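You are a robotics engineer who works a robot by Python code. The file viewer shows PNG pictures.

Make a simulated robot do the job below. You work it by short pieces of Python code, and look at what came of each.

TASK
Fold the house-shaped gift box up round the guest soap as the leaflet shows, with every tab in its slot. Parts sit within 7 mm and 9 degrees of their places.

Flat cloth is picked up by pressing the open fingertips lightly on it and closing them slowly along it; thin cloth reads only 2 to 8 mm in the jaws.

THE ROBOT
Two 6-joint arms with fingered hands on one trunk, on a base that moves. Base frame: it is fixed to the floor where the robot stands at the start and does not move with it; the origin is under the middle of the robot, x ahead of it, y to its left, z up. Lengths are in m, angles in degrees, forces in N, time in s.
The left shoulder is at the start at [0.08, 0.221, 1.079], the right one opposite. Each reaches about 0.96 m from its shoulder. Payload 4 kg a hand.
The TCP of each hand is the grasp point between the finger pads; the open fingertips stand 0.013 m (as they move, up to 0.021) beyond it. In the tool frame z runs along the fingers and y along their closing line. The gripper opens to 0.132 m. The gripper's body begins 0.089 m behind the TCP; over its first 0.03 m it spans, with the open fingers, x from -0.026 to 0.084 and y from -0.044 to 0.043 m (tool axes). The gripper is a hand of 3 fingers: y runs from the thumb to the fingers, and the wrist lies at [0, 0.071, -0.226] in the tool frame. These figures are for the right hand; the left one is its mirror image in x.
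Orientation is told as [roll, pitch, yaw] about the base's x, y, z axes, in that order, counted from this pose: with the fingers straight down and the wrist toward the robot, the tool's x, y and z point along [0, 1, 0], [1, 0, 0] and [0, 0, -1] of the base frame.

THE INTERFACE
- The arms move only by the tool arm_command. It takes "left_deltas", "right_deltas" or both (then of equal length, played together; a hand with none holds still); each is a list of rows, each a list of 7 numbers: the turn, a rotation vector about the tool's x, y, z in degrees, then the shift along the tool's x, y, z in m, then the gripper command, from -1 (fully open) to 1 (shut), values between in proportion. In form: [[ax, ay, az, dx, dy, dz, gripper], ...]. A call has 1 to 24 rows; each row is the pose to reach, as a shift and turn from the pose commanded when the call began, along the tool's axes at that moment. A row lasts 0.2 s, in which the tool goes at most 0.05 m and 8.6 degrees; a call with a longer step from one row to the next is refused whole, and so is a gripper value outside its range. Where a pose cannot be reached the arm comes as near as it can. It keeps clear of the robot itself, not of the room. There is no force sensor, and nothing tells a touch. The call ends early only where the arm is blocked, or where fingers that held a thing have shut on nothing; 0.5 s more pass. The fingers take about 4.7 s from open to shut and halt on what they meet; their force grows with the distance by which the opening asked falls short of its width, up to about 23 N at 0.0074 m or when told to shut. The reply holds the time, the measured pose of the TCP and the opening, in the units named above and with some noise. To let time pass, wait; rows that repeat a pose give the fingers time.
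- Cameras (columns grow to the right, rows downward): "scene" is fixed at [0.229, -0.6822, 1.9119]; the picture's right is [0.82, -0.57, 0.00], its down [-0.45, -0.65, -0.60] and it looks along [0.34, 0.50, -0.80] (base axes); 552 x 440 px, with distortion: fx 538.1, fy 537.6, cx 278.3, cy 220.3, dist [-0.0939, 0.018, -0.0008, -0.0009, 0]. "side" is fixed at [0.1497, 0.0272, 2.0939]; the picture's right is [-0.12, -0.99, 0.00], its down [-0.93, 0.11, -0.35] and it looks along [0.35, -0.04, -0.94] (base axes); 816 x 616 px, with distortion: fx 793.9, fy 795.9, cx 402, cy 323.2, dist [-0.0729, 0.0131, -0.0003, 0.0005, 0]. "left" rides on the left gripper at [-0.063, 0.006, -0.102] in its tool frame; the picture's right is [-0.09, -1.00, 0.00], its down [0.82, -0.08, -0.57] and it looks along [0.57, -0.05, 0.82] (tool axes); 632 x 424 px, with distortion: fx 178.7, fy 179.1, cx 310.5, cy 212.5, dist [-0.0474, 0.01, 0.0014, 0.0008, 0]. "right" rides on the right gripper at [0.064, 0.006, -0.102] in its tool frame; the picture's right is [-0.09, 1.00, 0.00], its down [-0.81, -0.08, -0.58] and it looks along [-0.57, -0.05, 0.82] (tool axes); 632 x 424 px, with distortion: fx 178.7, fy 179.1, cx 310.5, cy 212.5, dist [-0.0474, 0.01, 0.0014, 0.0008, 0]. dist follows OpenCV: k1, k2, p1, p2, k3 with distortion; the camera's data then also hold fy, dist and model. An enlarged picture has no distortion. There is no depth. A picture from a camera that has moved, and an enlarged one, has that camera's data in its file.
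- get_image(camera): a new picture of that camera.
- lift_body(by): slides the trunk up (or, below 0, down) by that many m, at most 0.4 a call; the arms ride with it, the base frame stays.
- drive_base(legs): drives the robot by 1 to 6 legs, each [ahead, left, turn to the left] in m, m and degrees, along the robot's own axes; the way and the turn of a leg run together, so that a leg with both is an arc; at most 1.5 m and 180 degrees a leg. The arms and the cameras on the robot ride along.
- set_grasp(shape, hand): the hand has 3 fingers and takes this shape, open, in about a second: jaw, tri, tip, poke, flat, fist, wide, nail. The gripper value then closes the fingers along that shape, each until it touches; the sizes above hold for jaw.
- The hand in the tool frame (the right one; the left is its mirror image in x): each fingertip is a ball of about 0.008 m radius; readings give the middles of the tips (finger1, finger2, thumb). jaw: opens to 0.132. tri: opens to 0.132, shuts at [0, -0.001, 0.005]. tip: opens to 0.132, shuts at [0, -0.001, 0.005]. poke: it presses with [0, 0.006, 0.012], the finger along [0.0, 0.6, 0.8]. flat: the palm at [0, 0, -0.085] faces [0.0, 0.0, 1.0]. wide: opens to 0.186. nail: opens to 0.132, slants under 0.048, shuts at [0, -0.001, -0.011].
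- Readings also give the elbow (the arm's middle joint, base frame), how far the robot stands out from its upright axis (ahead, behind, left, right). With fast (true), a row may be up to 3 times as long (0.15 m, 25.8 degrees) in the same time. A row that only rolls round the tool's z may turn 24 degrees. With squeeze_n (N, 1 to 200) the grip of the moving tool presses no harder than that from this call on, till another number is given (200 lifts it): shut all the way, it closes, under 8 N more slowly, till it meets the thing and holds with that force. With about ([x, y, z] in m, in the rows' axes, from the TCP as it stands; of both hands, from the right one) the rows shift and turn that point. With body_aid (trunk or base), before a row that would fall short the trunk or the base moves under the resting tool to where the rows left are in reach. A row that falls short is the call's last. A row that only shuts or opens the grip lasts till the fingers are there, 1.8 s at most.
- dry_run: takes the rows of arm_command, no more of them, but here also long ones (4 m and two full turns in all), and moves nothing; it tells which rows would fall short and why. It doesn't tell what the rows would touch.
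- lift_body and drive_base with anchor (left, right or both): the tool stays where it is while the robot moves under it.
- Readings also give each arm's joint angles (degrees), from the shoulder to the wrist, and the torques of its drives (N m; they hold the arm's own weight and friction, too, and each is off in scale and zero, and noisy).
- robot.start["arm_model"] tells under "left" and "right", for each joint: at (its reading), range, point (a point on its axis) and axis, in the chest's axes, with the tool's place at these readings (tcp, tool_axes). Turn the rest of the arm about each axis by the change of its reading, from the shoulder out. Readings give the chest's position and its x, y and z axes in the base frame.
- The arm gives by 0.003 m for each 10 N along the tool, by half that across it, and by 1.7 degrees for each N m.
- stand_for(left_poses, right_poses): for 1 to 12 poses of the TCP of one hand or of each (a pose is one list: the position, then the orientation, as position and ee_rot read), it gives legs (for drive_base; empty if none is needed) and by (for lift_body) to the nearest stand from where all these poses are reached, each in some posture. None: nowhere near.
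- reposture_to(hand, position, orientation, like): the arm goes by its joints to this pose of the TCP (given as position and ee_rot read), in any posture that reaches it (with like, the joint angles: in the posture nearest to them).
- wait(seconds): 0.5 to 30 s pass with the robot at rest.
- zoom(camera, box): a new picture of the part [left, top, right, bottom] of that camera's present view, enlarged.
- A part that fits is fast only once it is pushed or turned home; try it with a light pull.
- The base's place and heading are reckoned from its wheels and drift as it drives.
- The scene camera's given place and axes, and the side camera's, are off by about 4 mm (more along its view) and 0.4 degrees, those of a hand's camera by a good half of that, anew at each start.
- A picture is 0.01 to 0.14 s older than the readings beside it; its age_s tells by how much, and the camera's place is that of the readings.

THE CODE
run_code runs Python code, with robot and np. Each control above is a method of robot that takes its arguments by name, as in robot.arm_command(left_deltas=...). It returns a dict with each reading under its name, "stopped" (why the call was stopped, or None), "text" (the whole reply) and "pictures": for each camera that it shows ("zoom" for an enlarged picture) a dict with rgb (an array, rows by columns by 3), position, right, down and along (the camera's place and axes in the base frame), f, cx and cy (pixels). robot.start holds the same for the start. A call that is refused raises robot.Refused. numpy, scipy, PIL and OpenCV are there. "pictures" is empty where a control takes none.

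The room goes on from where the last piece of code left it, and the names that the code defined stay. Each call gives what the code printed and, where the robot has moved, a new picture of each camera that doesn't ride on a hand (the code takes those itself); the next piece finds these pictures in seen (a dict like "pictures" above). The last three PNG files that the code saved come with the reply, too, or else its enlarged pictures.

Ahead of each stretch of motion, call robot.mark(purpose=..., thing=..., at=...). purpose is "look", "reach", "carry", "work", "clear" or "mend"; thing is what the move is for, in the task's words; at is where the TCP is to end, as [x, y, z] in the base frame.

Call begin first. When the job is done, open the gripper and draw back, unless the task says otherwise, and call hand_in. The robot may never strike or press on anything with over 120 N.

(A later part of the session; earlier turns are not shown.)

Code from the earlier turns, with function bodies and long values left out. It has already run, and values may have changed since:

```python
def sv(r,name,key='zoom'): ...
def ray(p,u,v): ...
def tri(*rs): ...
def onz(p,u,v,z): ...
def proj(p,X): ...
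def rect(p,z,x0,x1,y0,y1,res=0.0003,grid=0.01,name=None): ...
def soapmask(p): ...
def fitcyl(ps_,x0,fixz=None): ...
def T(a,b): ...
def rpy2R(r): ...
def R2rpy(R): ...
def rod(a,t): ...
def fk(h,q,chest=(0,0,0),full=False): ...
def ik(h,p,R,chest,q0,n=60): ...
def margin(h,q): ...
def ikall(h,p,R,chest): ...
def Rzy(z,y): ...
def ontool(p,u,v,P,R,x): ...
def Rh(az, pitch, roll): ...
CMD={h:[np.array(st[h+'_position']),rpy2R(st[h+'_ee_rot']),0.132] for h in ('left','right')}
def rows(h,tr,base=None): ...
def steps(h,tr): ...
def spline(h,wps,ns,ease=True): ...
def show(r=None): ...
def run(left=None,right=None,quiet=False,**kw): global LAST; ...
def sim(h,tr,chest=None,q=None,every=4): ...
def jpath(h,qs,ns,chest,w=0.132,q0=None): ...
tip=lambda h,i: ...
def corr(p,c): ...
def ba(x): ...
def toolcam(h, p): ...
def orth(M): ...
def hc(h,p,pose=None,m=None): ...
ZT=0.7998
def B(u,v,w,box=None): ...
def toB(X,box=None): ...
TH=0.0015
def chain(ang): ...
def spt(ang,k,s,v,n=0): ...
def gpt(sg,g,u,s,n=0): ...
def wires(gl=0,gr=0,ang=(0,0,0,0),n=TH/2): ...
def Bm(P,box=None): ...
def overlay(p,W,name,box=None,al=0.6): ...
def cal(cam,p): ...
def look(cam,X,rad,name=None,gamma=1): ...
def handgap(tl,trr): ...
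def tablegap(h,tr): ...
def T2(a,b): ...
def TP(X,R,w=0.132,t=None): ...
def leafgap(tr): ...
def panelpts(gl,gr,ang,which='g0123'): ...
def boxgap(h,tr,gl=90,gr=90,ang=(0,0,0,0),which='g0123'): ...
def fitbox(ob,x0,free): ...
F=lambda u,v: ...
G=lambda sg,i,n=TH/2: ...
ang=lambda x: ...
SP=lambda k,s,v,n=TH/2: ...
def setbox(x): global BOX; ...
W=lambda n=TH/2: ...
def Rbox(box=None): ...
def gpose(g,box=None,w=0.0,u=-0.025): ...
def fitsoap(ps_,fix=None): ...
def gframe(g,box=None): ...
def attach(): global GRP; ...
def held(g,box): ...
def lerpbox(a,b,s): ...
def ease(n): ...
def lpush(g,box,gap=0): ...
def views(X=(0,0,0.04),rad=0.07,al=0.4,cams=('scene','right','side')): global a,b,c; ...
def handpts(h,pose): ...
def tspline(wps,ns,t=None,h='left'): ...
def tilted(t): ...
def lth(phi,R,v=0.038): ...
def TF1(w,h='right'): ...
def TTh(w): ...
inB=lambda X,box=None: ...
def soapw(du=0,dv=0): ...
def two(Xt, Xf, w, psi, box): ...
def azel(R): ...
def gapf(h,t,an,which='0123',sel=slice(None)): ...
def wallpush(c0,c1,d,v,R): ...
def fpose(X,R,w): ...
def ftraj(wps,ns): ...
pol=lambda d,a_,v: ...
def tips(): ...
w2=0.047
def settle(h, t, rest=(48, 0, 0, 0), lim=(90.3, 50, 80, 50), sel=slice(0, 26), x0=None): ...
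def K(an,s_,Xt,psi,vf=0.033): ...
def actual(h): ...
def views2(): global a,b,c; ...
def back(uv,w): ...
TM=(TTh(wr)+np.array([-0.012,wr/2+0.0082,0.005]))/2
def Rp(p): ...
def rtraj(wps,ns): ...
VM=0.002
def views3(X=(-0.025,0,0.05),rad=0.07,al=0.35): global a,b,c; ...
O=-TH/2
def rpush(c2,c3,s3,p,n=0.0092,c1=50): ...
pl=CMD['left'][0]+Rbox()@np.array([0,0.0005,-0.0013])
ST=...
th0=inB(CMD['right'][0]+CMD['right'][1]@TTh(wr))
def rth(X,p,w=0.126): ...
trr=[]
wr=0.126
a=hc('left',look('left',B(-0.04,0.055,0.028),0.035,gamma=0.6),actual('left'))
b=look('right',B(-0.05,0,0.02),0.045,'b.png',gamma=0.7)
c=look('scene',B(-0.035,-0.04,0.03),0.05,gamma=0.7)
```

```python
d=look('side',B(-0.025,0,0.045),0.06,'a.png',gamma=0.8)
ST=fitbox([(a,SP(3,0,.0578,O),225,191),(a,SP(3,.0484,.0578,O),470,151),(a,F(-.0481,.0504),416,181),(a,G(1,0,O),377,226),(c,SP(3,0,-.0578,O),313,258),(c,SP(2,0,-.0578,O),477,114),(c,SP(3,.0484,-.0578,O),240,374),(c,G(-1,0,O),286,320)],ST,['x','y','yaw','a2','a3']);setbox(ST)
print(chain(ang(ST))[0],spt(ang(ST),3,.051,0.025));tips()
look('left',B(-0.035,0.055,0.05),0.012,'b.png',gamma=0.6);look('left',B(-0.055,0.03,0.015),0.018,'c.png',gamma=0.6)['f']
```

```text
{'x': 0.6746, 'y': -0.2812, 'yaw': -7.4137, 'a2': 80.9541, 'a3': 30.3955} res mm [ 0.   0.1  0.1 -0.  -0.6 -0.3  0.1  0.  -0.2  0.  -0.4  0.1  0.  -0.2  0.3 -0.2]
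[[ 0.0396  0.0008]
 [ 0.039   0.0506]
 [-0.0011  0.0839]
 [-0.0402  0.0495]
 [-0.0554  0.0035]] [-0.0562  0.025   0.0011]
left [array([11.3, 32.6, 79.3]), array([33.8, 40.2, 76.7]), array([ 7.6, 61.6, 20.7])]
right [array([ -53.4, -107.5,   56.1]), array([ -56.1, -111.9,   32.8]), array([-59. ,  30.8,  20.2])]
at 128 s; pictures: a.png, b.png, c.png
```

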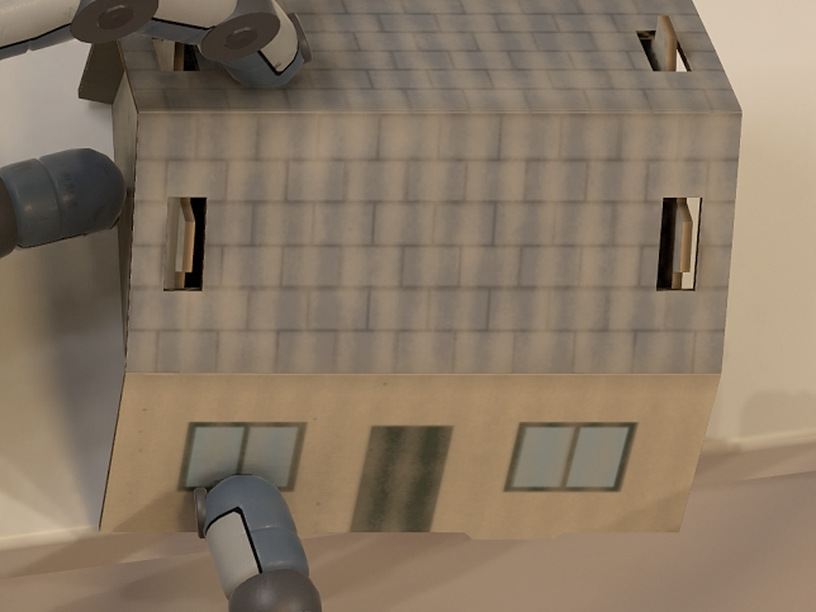

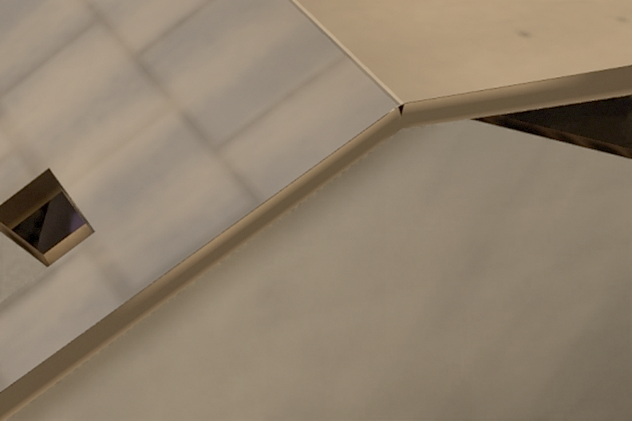

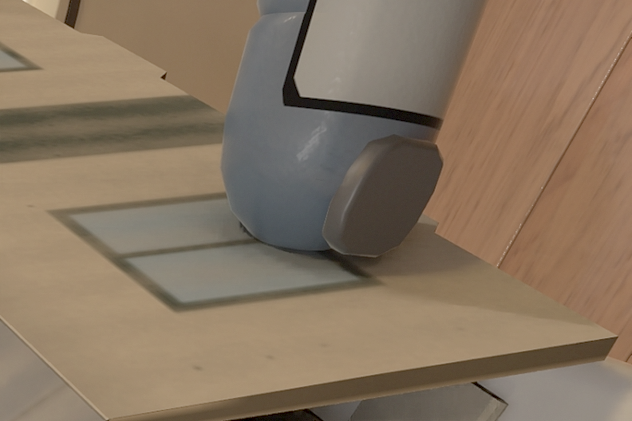

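```python
th0=inB(CMD['right'][0]+CMD['right'][1]@TTh(wr));print(th0)
trr=[rth(th0+np.array([0.0088,0,0.001])*s_,6-3*s_) for s_ in ease(8)]
run(right=trr)
def views4():
    global a,b,c
    a=hc('left',look('left',B(-0.04,0.055,0.026),0.033,'a.png',gamma=0.6),actual('left'))
    b=hc('right',look('right',B(-0.045,0,0.012),0.04,'b.png',gamma=0.7),actual('right'));c=look('scene',B(-0.04,-0.015,0.025),0.055,'c.png',gamma=0.7)
views4()
```

```text
[-0.0592  0.0308  0.02  ]
left p [ 0.6984 -0.2311  0.8533] err mm [2.4 0.2 1.2] rot err [-0.2  0.   0.1] w 0.048 
   q [-12.7, 32.8, 0.0, 71.3, 26.7, -100.2, -61.0] tq [0.77, 16.06, -0.23, 5.71, 0.15, -0.73, -0.21] 
   tips [[-0.0124, 0.0307, 0.0056], [0.0115, 0.0309, 0.0043], [0.0, -0.0335, 0.0035]]
right p [ 0.6143 -0.313   0.832 ] err mm [-2.9  1.  -1.5] rot err [0.  0.3 0.5] w 0.127 
   q [-2.5, -19.3, 0.0, 110.0, 72.1, -32.7, 9.8] tq [0.8, 5.15, -0.73, 7.94, 0.26, 0.92, -0.02] 
   tips [[0.0118, 0.0708, 0.0049], [-0.012, 0.071, 0.0046], [0.0002, -0.0717, 0.0041]]
t 129.6 chest [0.0514, -0.1475, 1.2602] stopped None
at 130 s; pictures: scene, side, a.png, b.png, c.png
```

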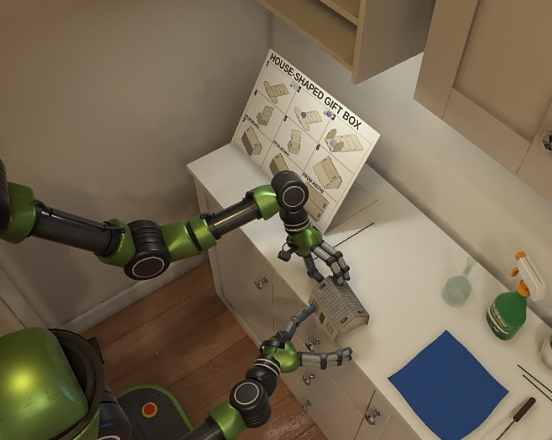

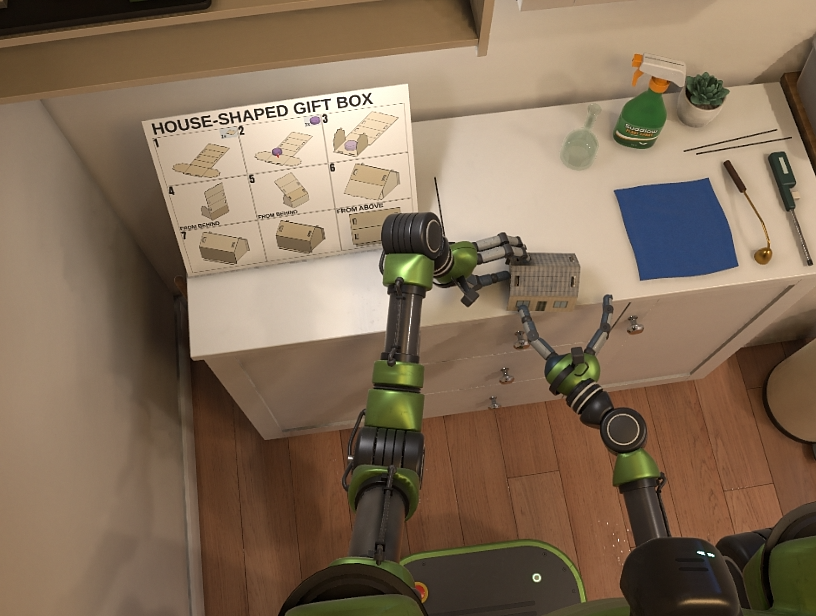

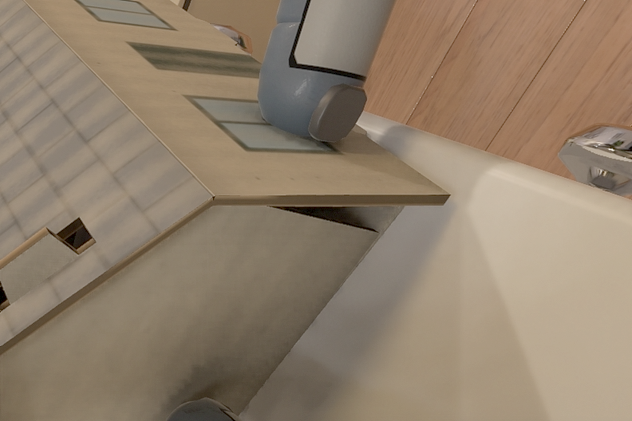

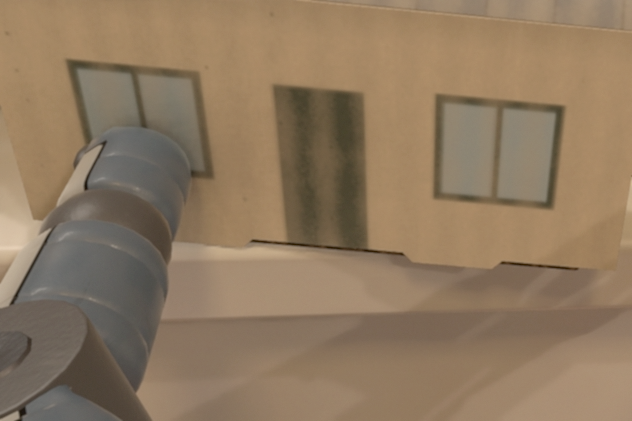

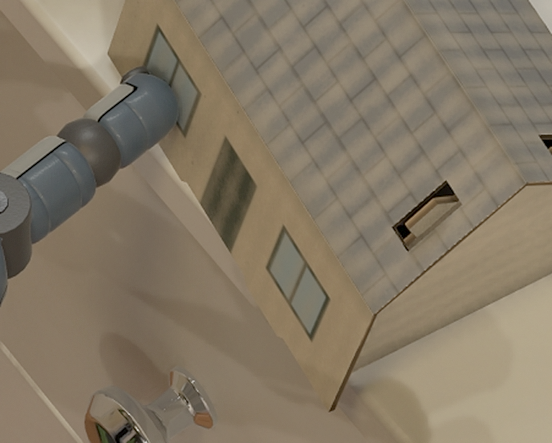

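```python
ST=fitbox([(a,SP(3,0,.0578,O),213,197),(a,SP(3,.0484,.0578,O),449,194),(a,G(1,0,O),377,232),(c,SP(3,0,-.0578,O),373,314),(c,SP(2,0,-.0578,O),527,184),(c,SP(3,.0484,-.0578,O),330,412),(b,SP(3,.0484,-.0578,O),615,269)],ST,['x','y','yaw','a2','a3']);setbox(ST)
print(chain(ang(ST))[0],spt(ang(ST),3,.051,0.025));tips()
look('right',B(-0.049,-0.03,0.002),0.014,'b.png',gamma=0.7);look('right',B(-0.049,0.005,0.002),0.014,'a.png',gamma=0.7);look('side',B(-0.045,0.05,0.005),0.02,'c.png',gamma=0.7)['f']
```

```text
{'x': 0.676, 'y': -0.2818, 'yaw': -8.3798, 'a2': 79.5194, 'a3': 40.2556} res mm [ 0.3 -0.2  0.2  0.2  0.2  0.5  0.1  0.3  0.2  0.2 -0.1 -0.   0.3 -0.2]
[[ 0.0396  0.0008]
 [ 0.039   0.0506]
 [-0.0011  0.0839]
 [-0.0411  0.0505]
 [-0.0494  0.0028]] [-0.0498  0.025   0.0002]
left [array([ 9.2, 33.1, 79.3]), array([31.6, 41.1, 76.7]), array([ 5.1, 62. , 20.7])]
right [array([ -45.3, -107.9,   57.3]), array([ -46.7, -112.3,   33.9]), array([-52.3,  30.2,  21.2])]
at 130 s; pictures: b.png, a.png, c.png
```

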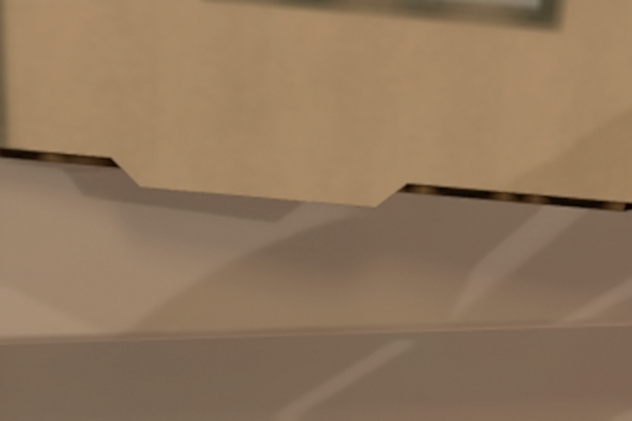

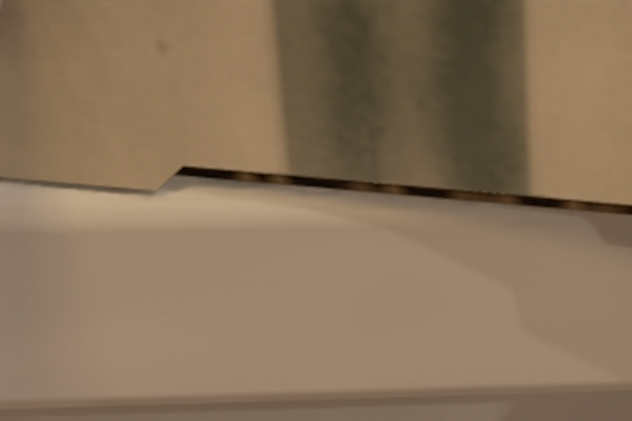

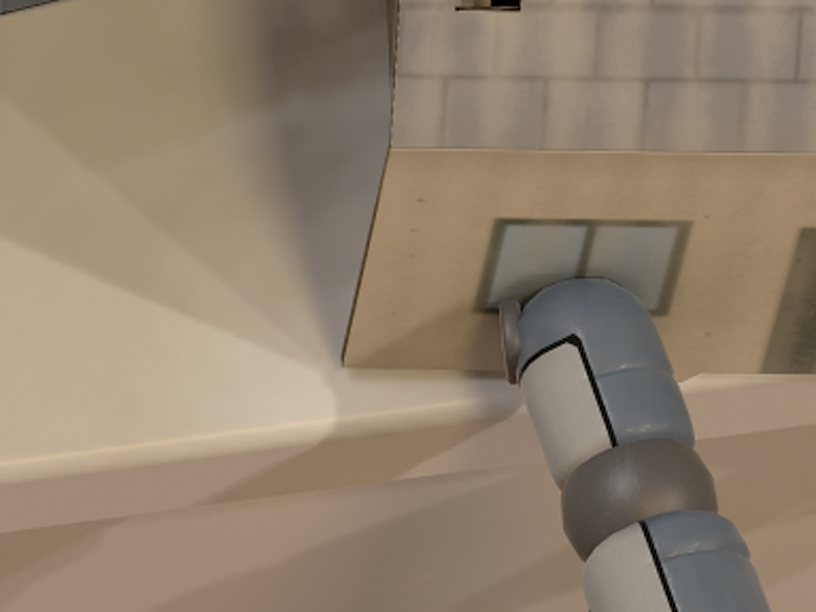

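```python
Rf=CMD['right'][1]
def nudge(d,n,h='right'):
    p0=CMD[h][0];return [[p0+Rbox()@np.array(d)*s_,CMD[h][1],CMD[h][2]] for s_ in ease(n)]
run(right=nudge([0.0007,0,0.0036],4))
views4()
```

```text
left p [ 0.6986 -0.2311  0.8533] err mm [2.6 0.2 1.2] rot err [-0.1  0.1  0.4] w 0.0479 
   q [-12.7, 32.8, 0.0, 71.3, 26.7, -100.3, -61.0] tq [0.63, 15.5, -0.23, 6.32, 0.17, -0.73, -0.23] 
   tips [[-0.0124, 0.0307, 0.0056], [0.0115, 0.0309, 0.0043], [0.0, -0.0335, 0.0035]]
right p [ 0.6164 -0.3125  0.8355] err mm [-1.5  1.6 -1.6] rot err [0.  0.3 0.5] w 0.1262 
   q [-2.4, -19.3, 0.0, 110.6, 71.1, -33.0, 11.0] tq [1.42, 5.13, -0.81, 9.13, 0.21, 0.95, 0.01] 
   tips [[0.0118, 0.0708, 0.0049], [-0.012, 0.071, 0.0046], [-0.0002, -0.0731, 0.0048]]
t 130.8 chest [0.0516, -0.1474, 1.2602] stopped None
at 131 s; pictures: scene, side, a.png, b.png, c.png
```

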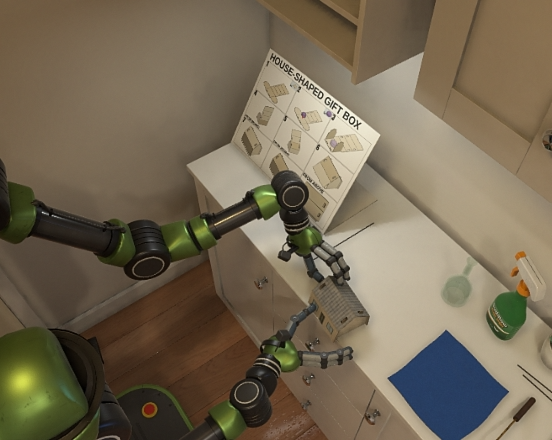

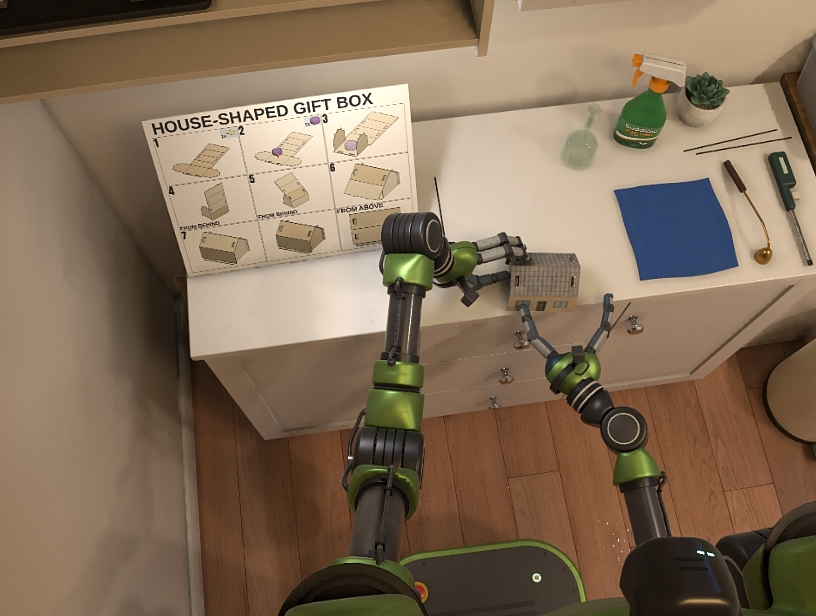

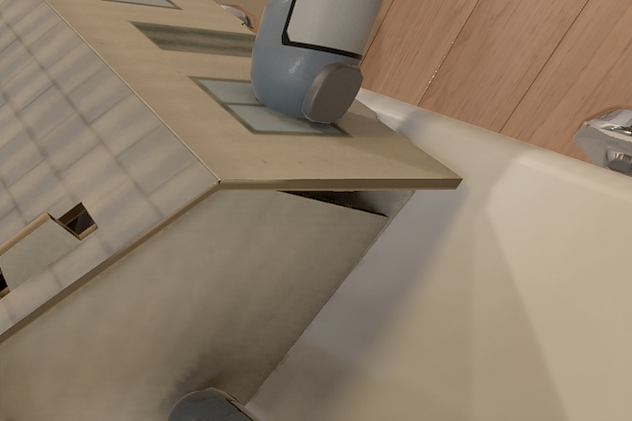

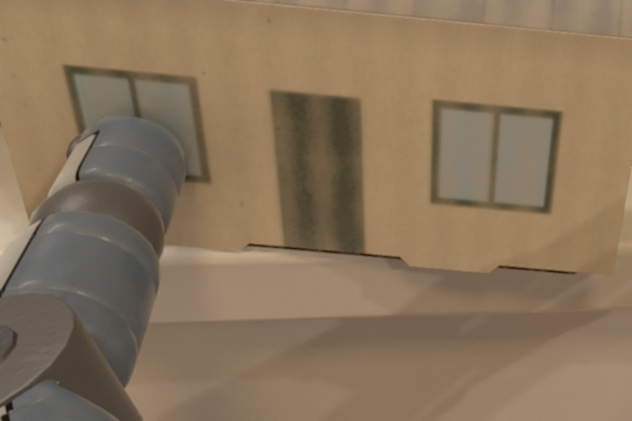

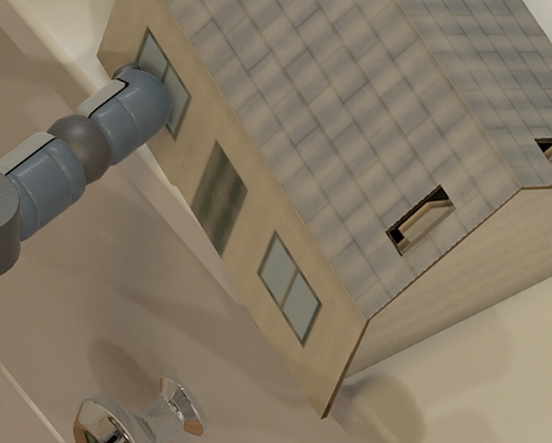

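```python
Rw=lambda p:Rbox()@Rh(0,p,90)
p0=inB(CMD['right'][0]);print(p0)
trr=spline('right',[(Bm(p0+[-0.022,0.003,0.006]),Rbox()@Rh(0.4,10,83),0.132),(Bm([-0.086,-0.018,0.048]),Rbox()@Rh(0,19,87),0.132),(Bm([-0.082,0,0.050]),Rw(25),0.132)],[5,3,4])
print(handgap([CMD['left']],trr),tablegap('right',trr));sim('right',trr,every=0)
robot.mark(purpose='mend',thing='front wall of the gift box',at=Bm([-0.06,0,0.04]).tolist())
run(right=trr)
ST.update(a2=69,a3=28);views3(X=(-0.035,0,0.04))
```

```text
[-0.0528 -0.0405  0.0373]
[50 53 58 62 65 69 71 71 68 63 60 58] [17 18 21 25 28 33 38 41 42 43 42 42]
right margin 23.9 err 1e-05 max dq 10.7
left p [ 0.6972 -0.2305  0.853 ] err mm [1.2 0.8 0.9] rot err [-0.  -0.   0.1] w 0.0477 
   q [-12.7, 32.7, 0.0, 71.5, 26.7, -100.3, -61.1] tq [1.35, 16.33, -0.11, 6.43, 0.03, -0.25, 0.05] 
   tips [[-0.0124, 0.0307, 0.0056], [0.0115, 0.0309, 0.0043], [0.0, -0.0335, 0.0035]]
right p [ 0.5948 -0.2692  0.8497] err mm [-0.1  0.6 -0.1] rot err [-0.  -0.2  0.1] w 0.1314 
   q [-13.2, -18.3, 0.0, 123.7, 32.5, -40.0, 73.2] tq [0.02, 3.42, -0.7, 7.17, -0.08, 0.68, 0.1] 
   tips [[0.0122, 0.0739, 0.0055], [-0.0117, 0.074, 0.0053], [-0.0005, -0.075, 0.0046]]
t 133.5 chest [0.0517, -0.1474, 1.2602] stopped None
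at 133 s; pictures: scene, side, c.png, a.png, b.png
```

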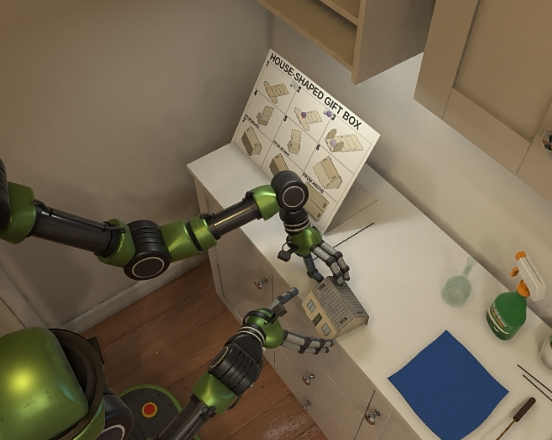

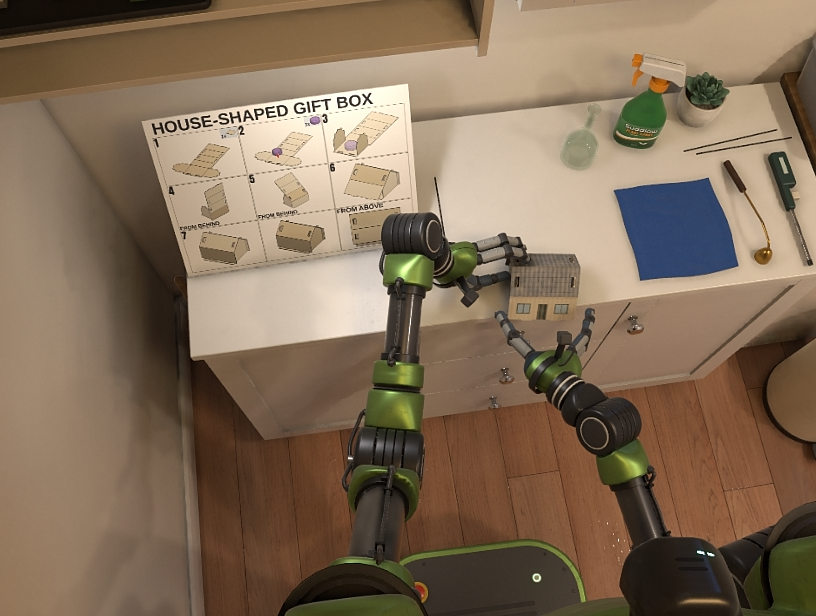

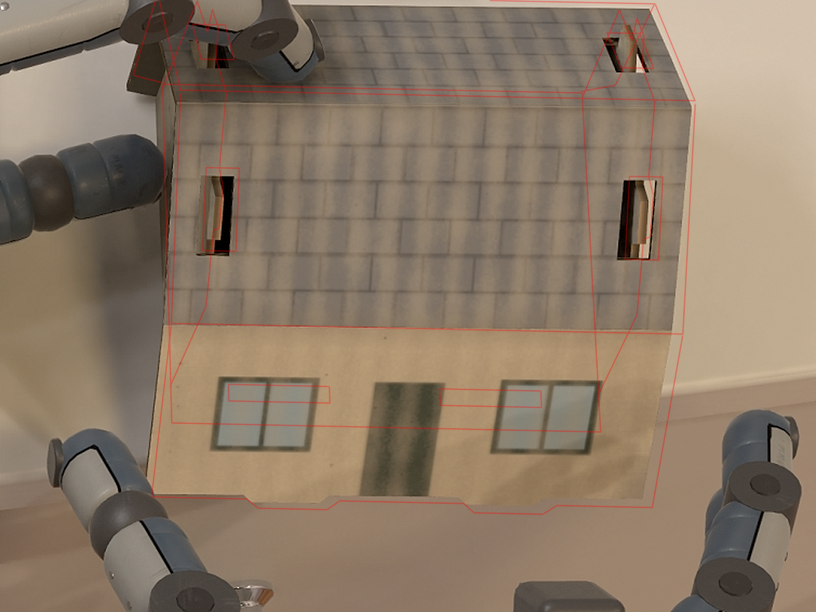

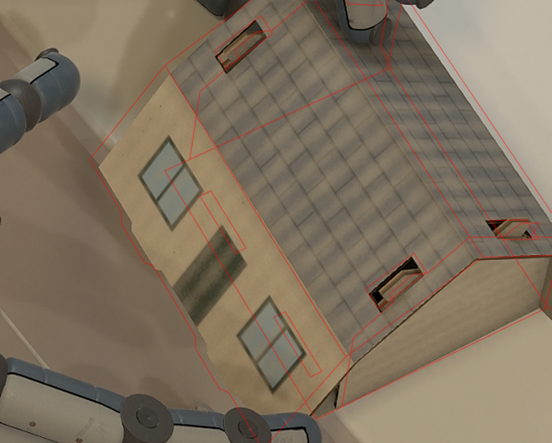

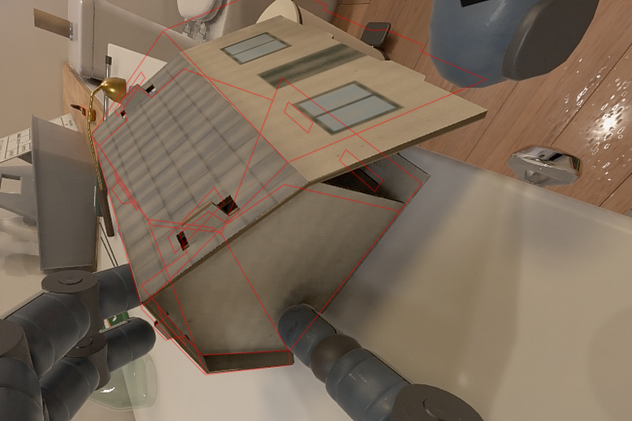

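```python
ST=fitbox([(c,SP(1,0,-.0578,O),650,8),(c,SP(2,0,-.0578,O),691,106),(c,SP(3,0,-.0578,O),672,330),(c,SP(3,0,.0578,O),165,324),(c,SP(3,.0484,.0578,O),146,493),(c,SP(3,.0484,-.0578,O),642,499),(c,SP(2,.0354,.0514,O),197,256),(c,SP(2,.0354,-.0514,O),651,260),(c,SP(0,.004,.0578,O),126,89),
(a,SP(2,0,-.0578,O),474,260),(a,SP(3,0,-.0578,O),349,363),(a,SP(3,0,.0578,O),169,74),(a,SP(3,.0484,.0578,O),99,165),(a,G(-1,0,O),335,411),(b,F(-.0481,.0504),428,174),(b,SP(3,0,.0578,O),305,183),(b,SP(2,0,.0578,O),141,303),(b,SP(1,0,.0578,O),206,374),(b,SP(3,.0484,.0578,O),487,112)],ST,['x','y','yaw','a2','a3']);setbox(ST)
def wframe(an):
    tilt=270-sum(an);return tilt
def wgrip(an,w,s3=0.0245):
    return [Bm(spt(an,3,s3,0,-0.0022)),Rw(wframe(an)),w]
tg=wgrip(ang(ST),0.132);print(inB(tg[0]),wframe(ang(ST)))
trr=spline('right',[tg],[6]);print(boxgap('right',trr,91,91,ang(ST)),handgap([CMD['left']],trr))
fin=wgrip([90.6,49.7,80,49.7],0.116);print(handgap([CMD['left']],[fin]),tablegap('right',[fin]));sim('right',[tg,fin],every=1)
run(right=trr,quiet=True)
run(right=[[tg[0],tg[1],0.108]],squeeze_n=4)
views3(X=(-0.04,0,0.035),al=0.2)
```

```text
{'x': 0.6742, 'y': -0.2807, 'yaw': -7.8636, 'a2': 79.2493, 'a3': 19.9018} res mm [ 0.   0.2  0.2  0.9  0.1  0.6 -0.1  0.5 -0.1 -0.1  0.1 -0.  -0.  -0.2 -0.1  0.2  0.6 -1.2  0.2 -0.6  1.  -0.3  0.2 -0.2  0.3  0.3  0.5 -1.1 -0.   0.6  1.
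 -0.7  0.8 -0.3  0.4 -0.5  0.2 -0.2]
[-0.0555 -0.      0.0307] 30.494288633810953
[22 17 13  9  8  6] [58 54 48 43 39 37]
[26] [6]
0 [ 0.619 -0.273  0.83 ] [-10. -13. 119.  34. -47.  75.] wrist [ 0.417 -0.317  0.945] elbow [ 0.083 -0.377  0.886]
1 [ 0.632 -0.275  0.826] [-11. -15. 101. 101. -21. -12.] wrist [ 0.398 -0.314  0.825] elbow [ 0.067 -0.381  0.889]
right margin 28.1 err 2e-05 max dq 87.1
left p [ 0.697  -0.2305  0.853 ] err mm [1.  0.8 0.9] rot err [-0.  -0.   0.1] w 0.0477 
   q [-12.7, 32.7, 0.0, 71.5, 26.7, -100.3, -61.1] tq [1.36, 16.6, -0.05, 6.2, 0.03, -0.22, 0.1] 
   tips [[-0.0122, 0.0308, 0.0051], [0.0115, 0.0309, 0.0043], [0.0, -0.0335, 0.0035]]
right p [ 0.6186 -0.2726  0.8301] err mm [-0.6  0.5 -0.4] rot err [0.2 0.1 0.1] w 0.116 
   q [-10.5, -13.2, 0.0, 119.6, 33.9, -46.7, 75.4] tq [0.5, 4.29, -0.63, 7.64, -0.01, 0.72, 0.06] 
   tips [[0.0124, 0.0647, 0.0061], [-0.011, 0.0645, 0.0066], [0.0004, -0.0657, 0.0051]]
t 136.4 chest [0.0517, -0.1473, 1.2602] stopped None
at 136 s; pictures: scene, side, c.png, a.png, b.png
```

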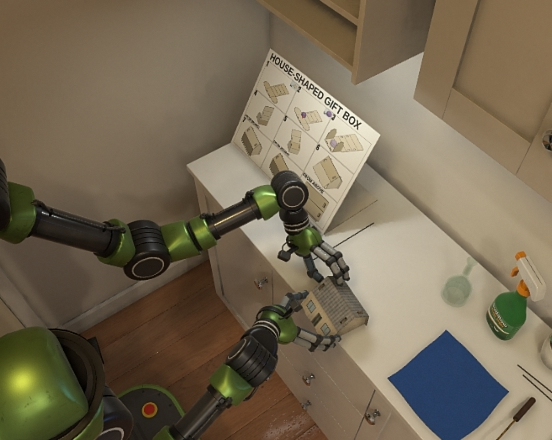

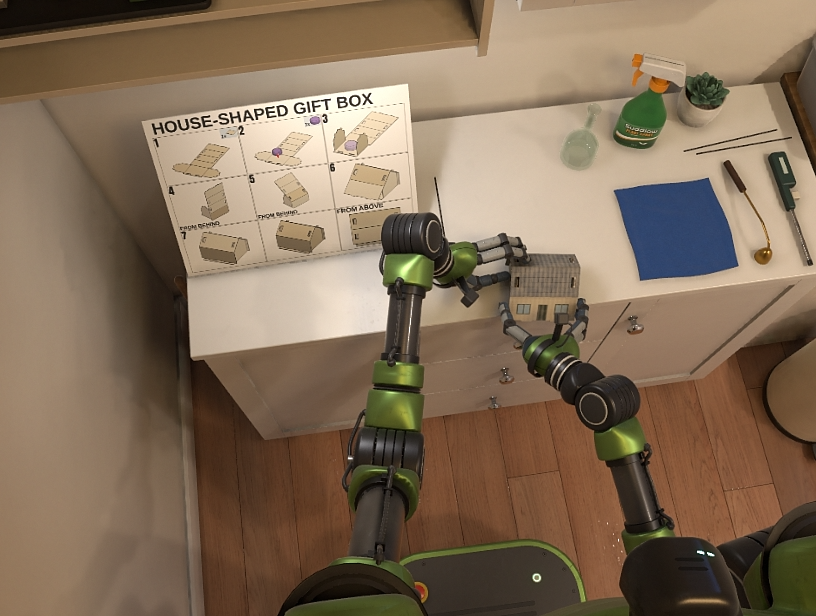

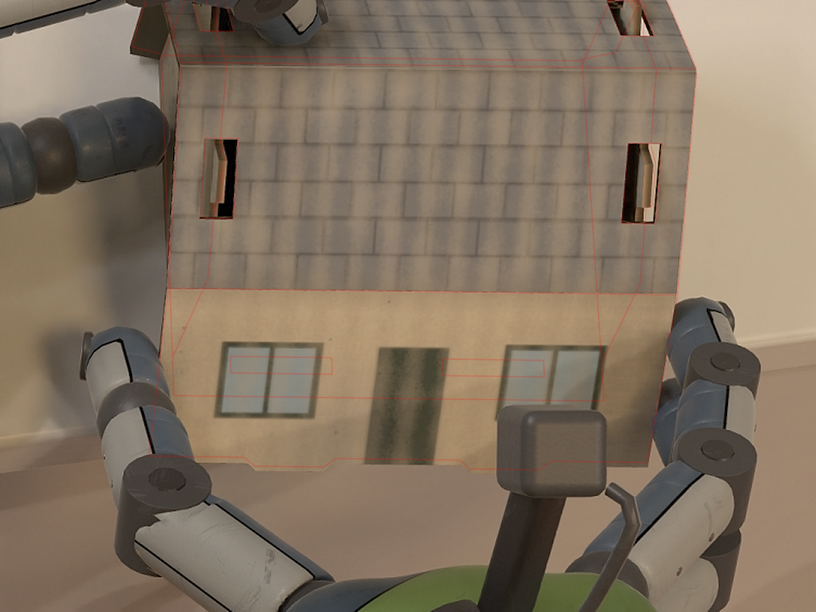

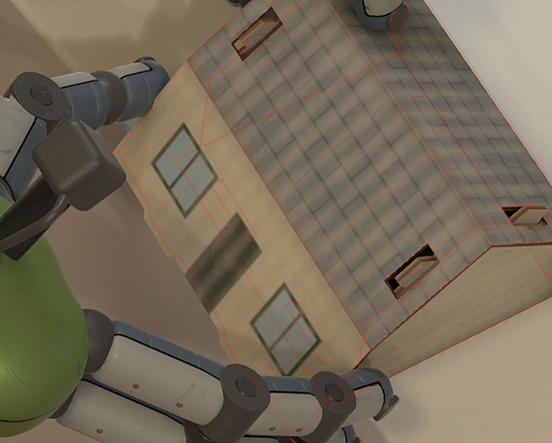

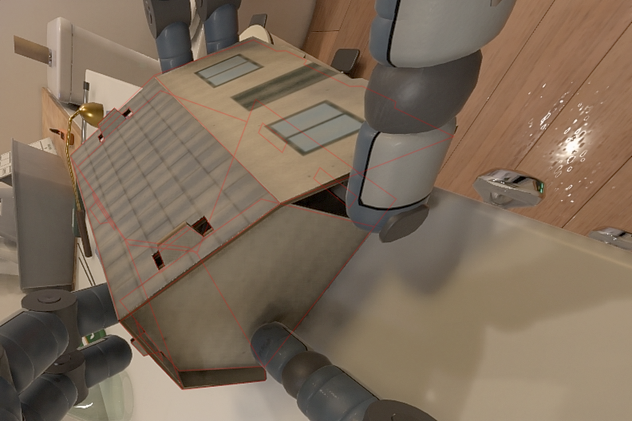

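```python
def wpath(a0,a1,n): return [wgrip([90.64,49.71,*(np.array(a0)+(np.array(a1)-a0)*s_)],0.108) for s_ in ease(n)]
trr=wpath([79.25,19.9],[75,42],12)
print(spt([90.64,49.71,75,42],3,.051,0))
robot.mark(purpose='work',thing='front wall of the gift box',at=fin[0].tolist())
run(right=trr)
ST.update(a2=75,a3=42)
a=hc('left',look('left',B(-0.03,0.055,0.04),0.045,gamma=0.6),actual('left'));overlay(a,W(O),'a.png',al=0.25)
b=hc('right',look('right',B(-0.045,0,0.012),0.045,'b.png',gamma=0.7),actual('right'));c=look('scene',B(-0.025,-0.03,0.04),0.055,gamma=0.7);overlay(c,W(O),'c.png',al=0.25)
```

```text
[-0.0547  0.      0.004 ]
left p [ 0.6972 -0.2304  0.853 ] err mm [1.2 0.9 0.9] rot err [-0.  -0.   0.1] w 0.0479 
   q [-12.7, 32.7, 0.0, 71.5, 26.7, -100.3, -61.1] tq [1.26, 16.61, -0.1, 6.16, 0.11, -0.27, 0.01] 
   tips [[-0.012, 0.0319, 0.0059], [0.0115, 0.0309, 0.0043], [0.0, -0.0335, 0.0035]]
right p [ 0.6231 -0.2729  0.8303] err mm [-0.5  0.8  0.2] rot err [0.3 0.4 0.1] w 0.1151 
   q [-11.7, -17.0, 0.0, 111.9, 55.4, -25.9, 42.1] tq [0.94, 5.74, -0.75, 8.8, 0.04, 0.83, -0.23] 
   tips [[0.0124, 0.0647, 0.0061], [-0.011, 0.0645, 0.0066], [0.0004, -0.0657, 0.0051]]
t 139.9 chest [0.0517, -0.1474, 1.2602] stopped None
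at 140 s; pictures: scene, side, a.png, b.png, c.png
```

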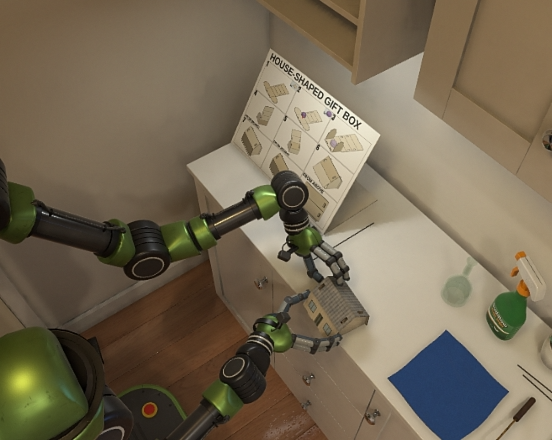

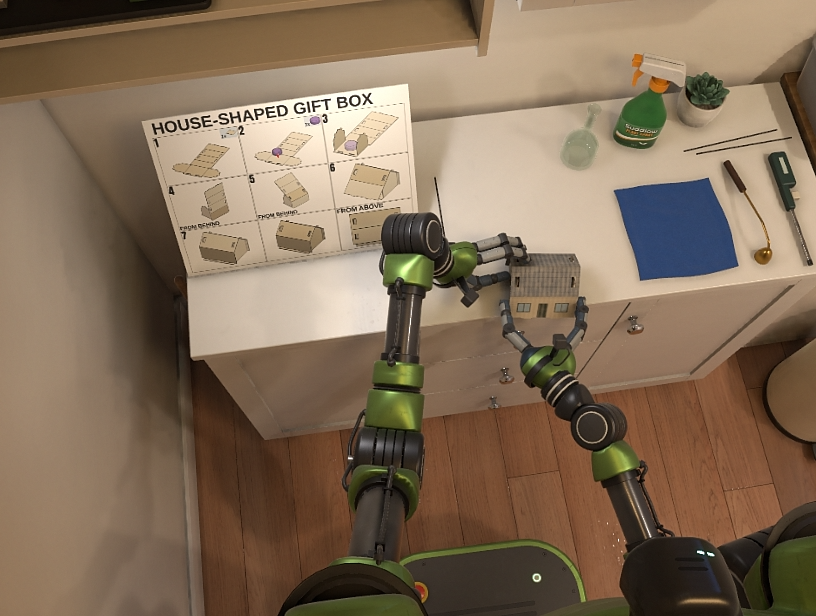

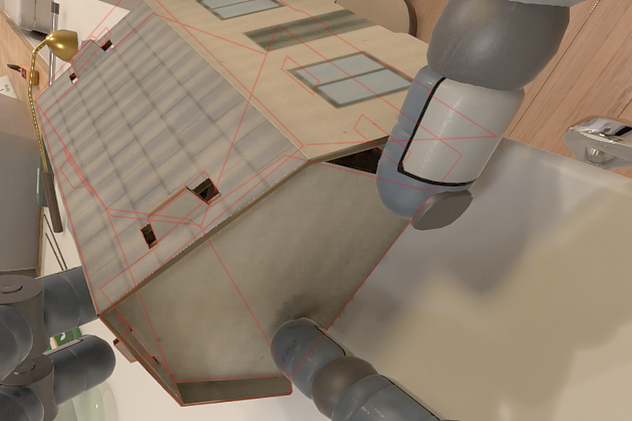

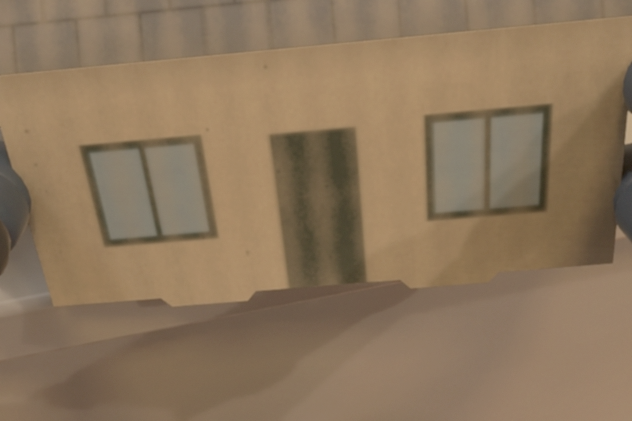

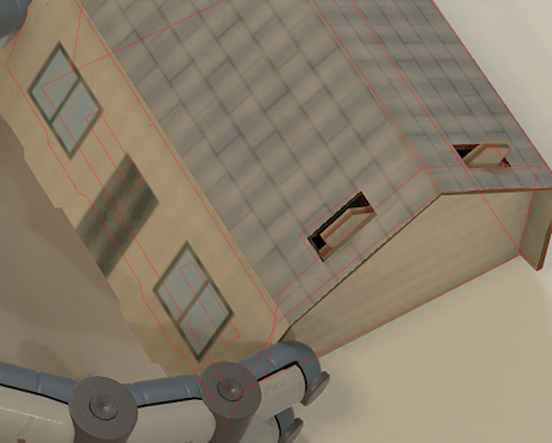

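```python
ST=fitbox([(c,SP(2,0,-.0578,O),441,193),(c,SP(3,0,-.0578,O),289,324),(c,SP(0,.004,-.0578,O),541,269),(a,SP(3,0,.0578,O),308,161),(a,SP(2,0,.0578,O),98,316),(a,SP(1,0,.0578,O),181,406),(b,SP(3,.0484,.0578,O),54,306),(b,SP(3,.0484,-.0578,O),613,263)],ST,['x','y','yaw','a2','a3']);setbox(ST)
print(spt(ang(ST),3,.051,0));tips()
hold=[CMD['right'][0],CMD['right'][1],0.100]
trr=[hold]+[[p,R,0.100] for p,R,w in wpath([75,42],[73,54],10)]
run(right=trr,squeeze_n=10)
def views5():
    global a,b,c
    a=hc('left',look('left',B(-0.03,0.055,0.04),0.045,gamma=0.6),actual('left'));overlay(a,W(O),'a.png',al=0.2)
    b=hc('right',look('right',B(-0.045,0,0.015),0.05,'b.png',gamma=0.7),actual('right'));c=look('scene',B(-0.025,-0.03,0.04),0.055,gamma=0.7);overlay(c,W(O),'c.png',al=0.2)
views5()
```

```text
{'x': 0.6748, 'y': -0.281, 'yaw': -7.6892, 'a2': 79.12, 'a3': 25.5485} res mm [-0.2 -0.2 -0.4 -0.3  0.5 -0.3  0.1  0.   0.4 -0.  -0.2 -0.   0.5 -0.1  0.2  0.3]
[-0.0628  0.      0.0045]
left [array([11.6, 31.8, 80.2]), array([33.4, 40.1, 76.7]), array([ 7.1, 61.3, 20.7])]
right [array([-43.3, -64.4,  41.1]), array([-47.9, -64.2,  18.1]), array([-46.5,  66. ,  29.6])]
left p [ 0.6976 -0.2307  0.8531] err mm [1.6 0.6 1. ] rot err [-0.1  0.1  0.2] w 0.0486 
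   q [-12.7, 32.8, 0.0, 71.4, 26.7, -100.3, -61.0] tq [1.19, 15.96, -0.21, 6.08, 0.11, -0.58, -0.1] 
   tips [[-0.012, 0.0319, 0.0059], [0.0115, 0.0309, 0.0043], [0.0, -0.0335, 0.0035]]
right p [ 0.6275 -0.2747  0.8304] err mm [ 0.2 -0.1 -0.3] rot err [-0.3  0.2  0.2] w 0.114 
   q [-11.6, -16.8, 0.0, 105.5, 86.6, -21.1, 4.4] tq [0.4, 6.48, -0.92, 9.25, 0.04, 0.21, -0.22] 
   tips [[0.0125, 0.0634, 0.0056], [-0.0117, 0.0642, 0.0062], [-0.0002, -0.0646, 0.0044]]
t 142.4 chest [0.0518, -0.1475, 1.2602] stopped None
at 142 s; pictures: scene, side, a.png, b.png, c.png
```

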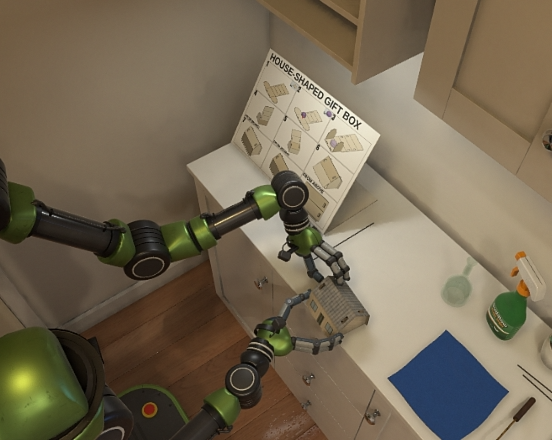

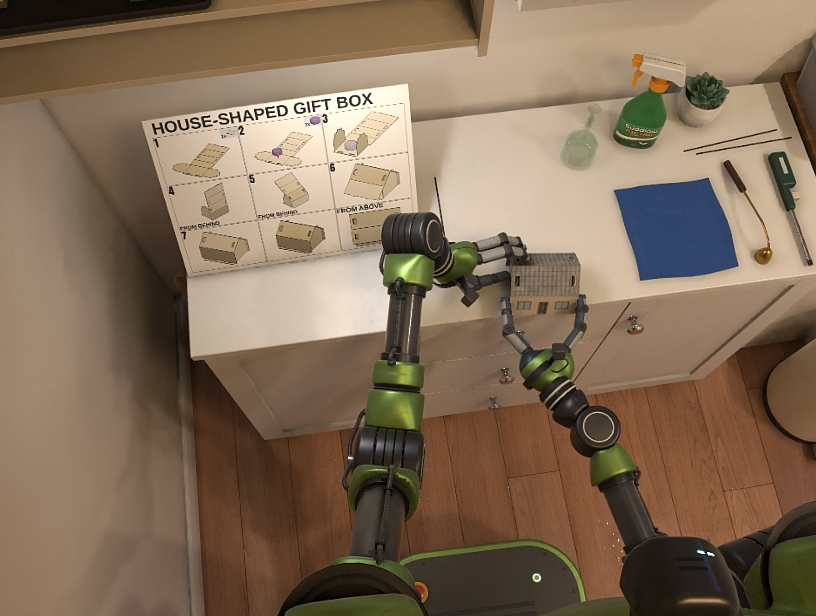

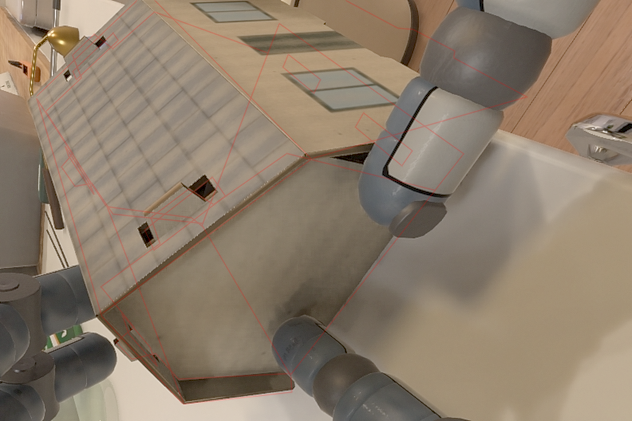

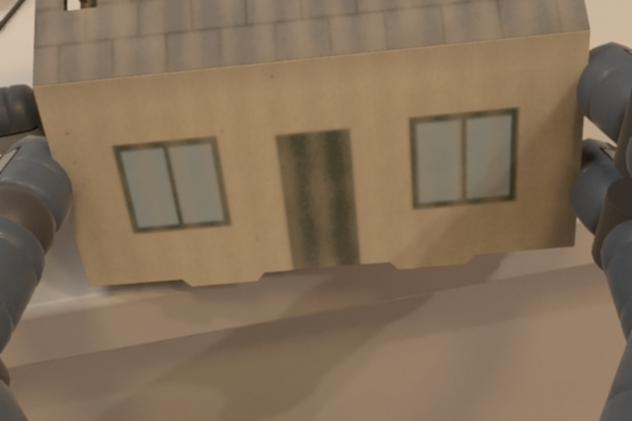

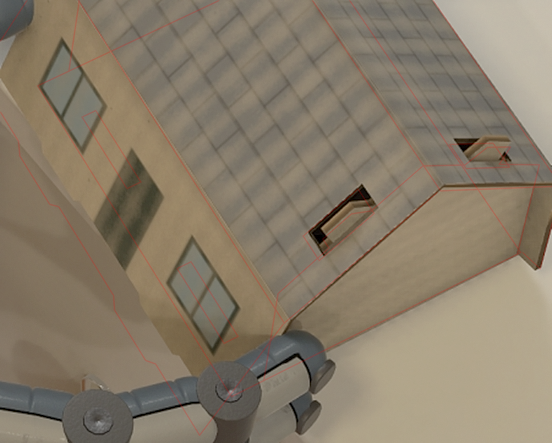

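```python
ST=fitbox([(c,SP(2,0,-.0578,O),443,185),(c,SP(3,0,-.0578,O),290,317),(c,SP(0,.004,-.0578,O),541,269),(a,SP(3,0,.0578,O),307,155),(a,SP(2,0,.0578,O),99,316),(a,SP(1,0,.0578,O),186,404),(b,SP(3,.0484,.0578,O),89,286),(b,SP(3,.0484,-.0578,O),574,245),(b,SP(3,0,.0578,O),34,86),(b,SP(3,0,-.0578,O),590,31)],dict(ST),['x','y','z','yaw','tilt','a2','a3'])
ST.update(x=0.6745,y=-0.2809,z=ZT,yaw=-7.8,tilt=0,a2=79.5,a3=21);setbox(ST)
p0=inB(CMD['right'][0]);R_=CMD['right'][1]
wr=0.132
first=[[Bm(p0+[-0.002,0,-0.0015]),R_,0.100],[Bm(p0+[-0.004,0,-0.002]),R_,0.100]]+[[Bm(p0+[-0.004,0,-0.002]),R_,0.132]]*4
run(right=first,quiet=True)
X0=np.array([-0.078,0.028,0.0165])
trr=tspline([(Bm([-0.074,0.074,0.024]),Rbox()@Rh(0.3,4,88),wr),(Bm([-0.082,0.055,0.019]),Rbox()@Rh(0.6,5,84),wr),(Bm(X0),Rp(6),wr),(Bm([-0.064,0.028,0.0145]),Rp(6),wr),(Bm([-0.0535,0.028,0.0135]),Rp(5),wr)],[3,3,3,5,7],t=TTh(wr),h='right')
print(boxgap('right',trr,91,91,ang(ST)),tablegap('right',trr));sim('right',trr,every=0)
robot.mark(purpose='work',thing='front wall of the gift box',at=rth([-0.047,0.028,0.0135],5,wr)[0].tolist())
run(right=trr,left=nudge([0,0,-0.0008],2,'left'))
views4()
```

```text
{'x': 0.674, 'y': -0.2809, 'z': 0.8003, 'yaw': -6.6808, 'tilt': -1.7781, 'a2': 79.3619, 'a3': 35.4368} res mm [ 0.9  0.4  0.4  0.8 -0.5 -0.5 -0.3 -0.3  0.1 -0.2 -0.3  0.1 -0.4 -0.4 -0.6  0.6 -0.3 -0.4 -0.1  0.6]
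[ 7  8 11 14 13 12 11  9  7  6  3 -1 -4 -6 -7 -6 -5 -6 -7 -8 -8] [14 18 18 20 22 23 22 22 22 20 18 14 11  9  8  7  6  5  5  5  5]
right margin 33.7 err 2e-05 max dq 3.6
left p [ 0.6984 -0.2312  0.8515] err mm [2.4 0.1 0.2] rot err [-0.1  0.   0.1] w 0.048 
   q [-12.6, 32.7, 0.0, 71.4, 26.7, -100.2, -61.1] tq [1.02, 15.64, -0.16, 5.57, 0.01, -0.7, -0.14] 
   tips [[-0.0118, 0.0325, 0.0054], [0.0115, 0.0309, 0.0043], [0.0, -0.0335, 0.0035]]
right p [ 0.6109 -0.3187  0.8266] err mm [-2.6 -0.   0. ] rot err [-0.1  0.2  0.3] w 0.1316 
   q [-1.7, -19.8, 0.0, 110.6, 69.6, -33.5, 13.2] tq [0.96, 4.96, -1.0, 7.71, 0.29, 0.67, -0.04] 
   tips [[0.0121, 0.0744, 0.0066], [-0.0118, 0.0746, 0.005], [0.0006, -0.0757, 0.0038]]
t 148.8 chest [0.0512, -0.1475, 1.2602] stopped None
at 149 s; pictures: scene, side, a.png, b.png, c.png
```

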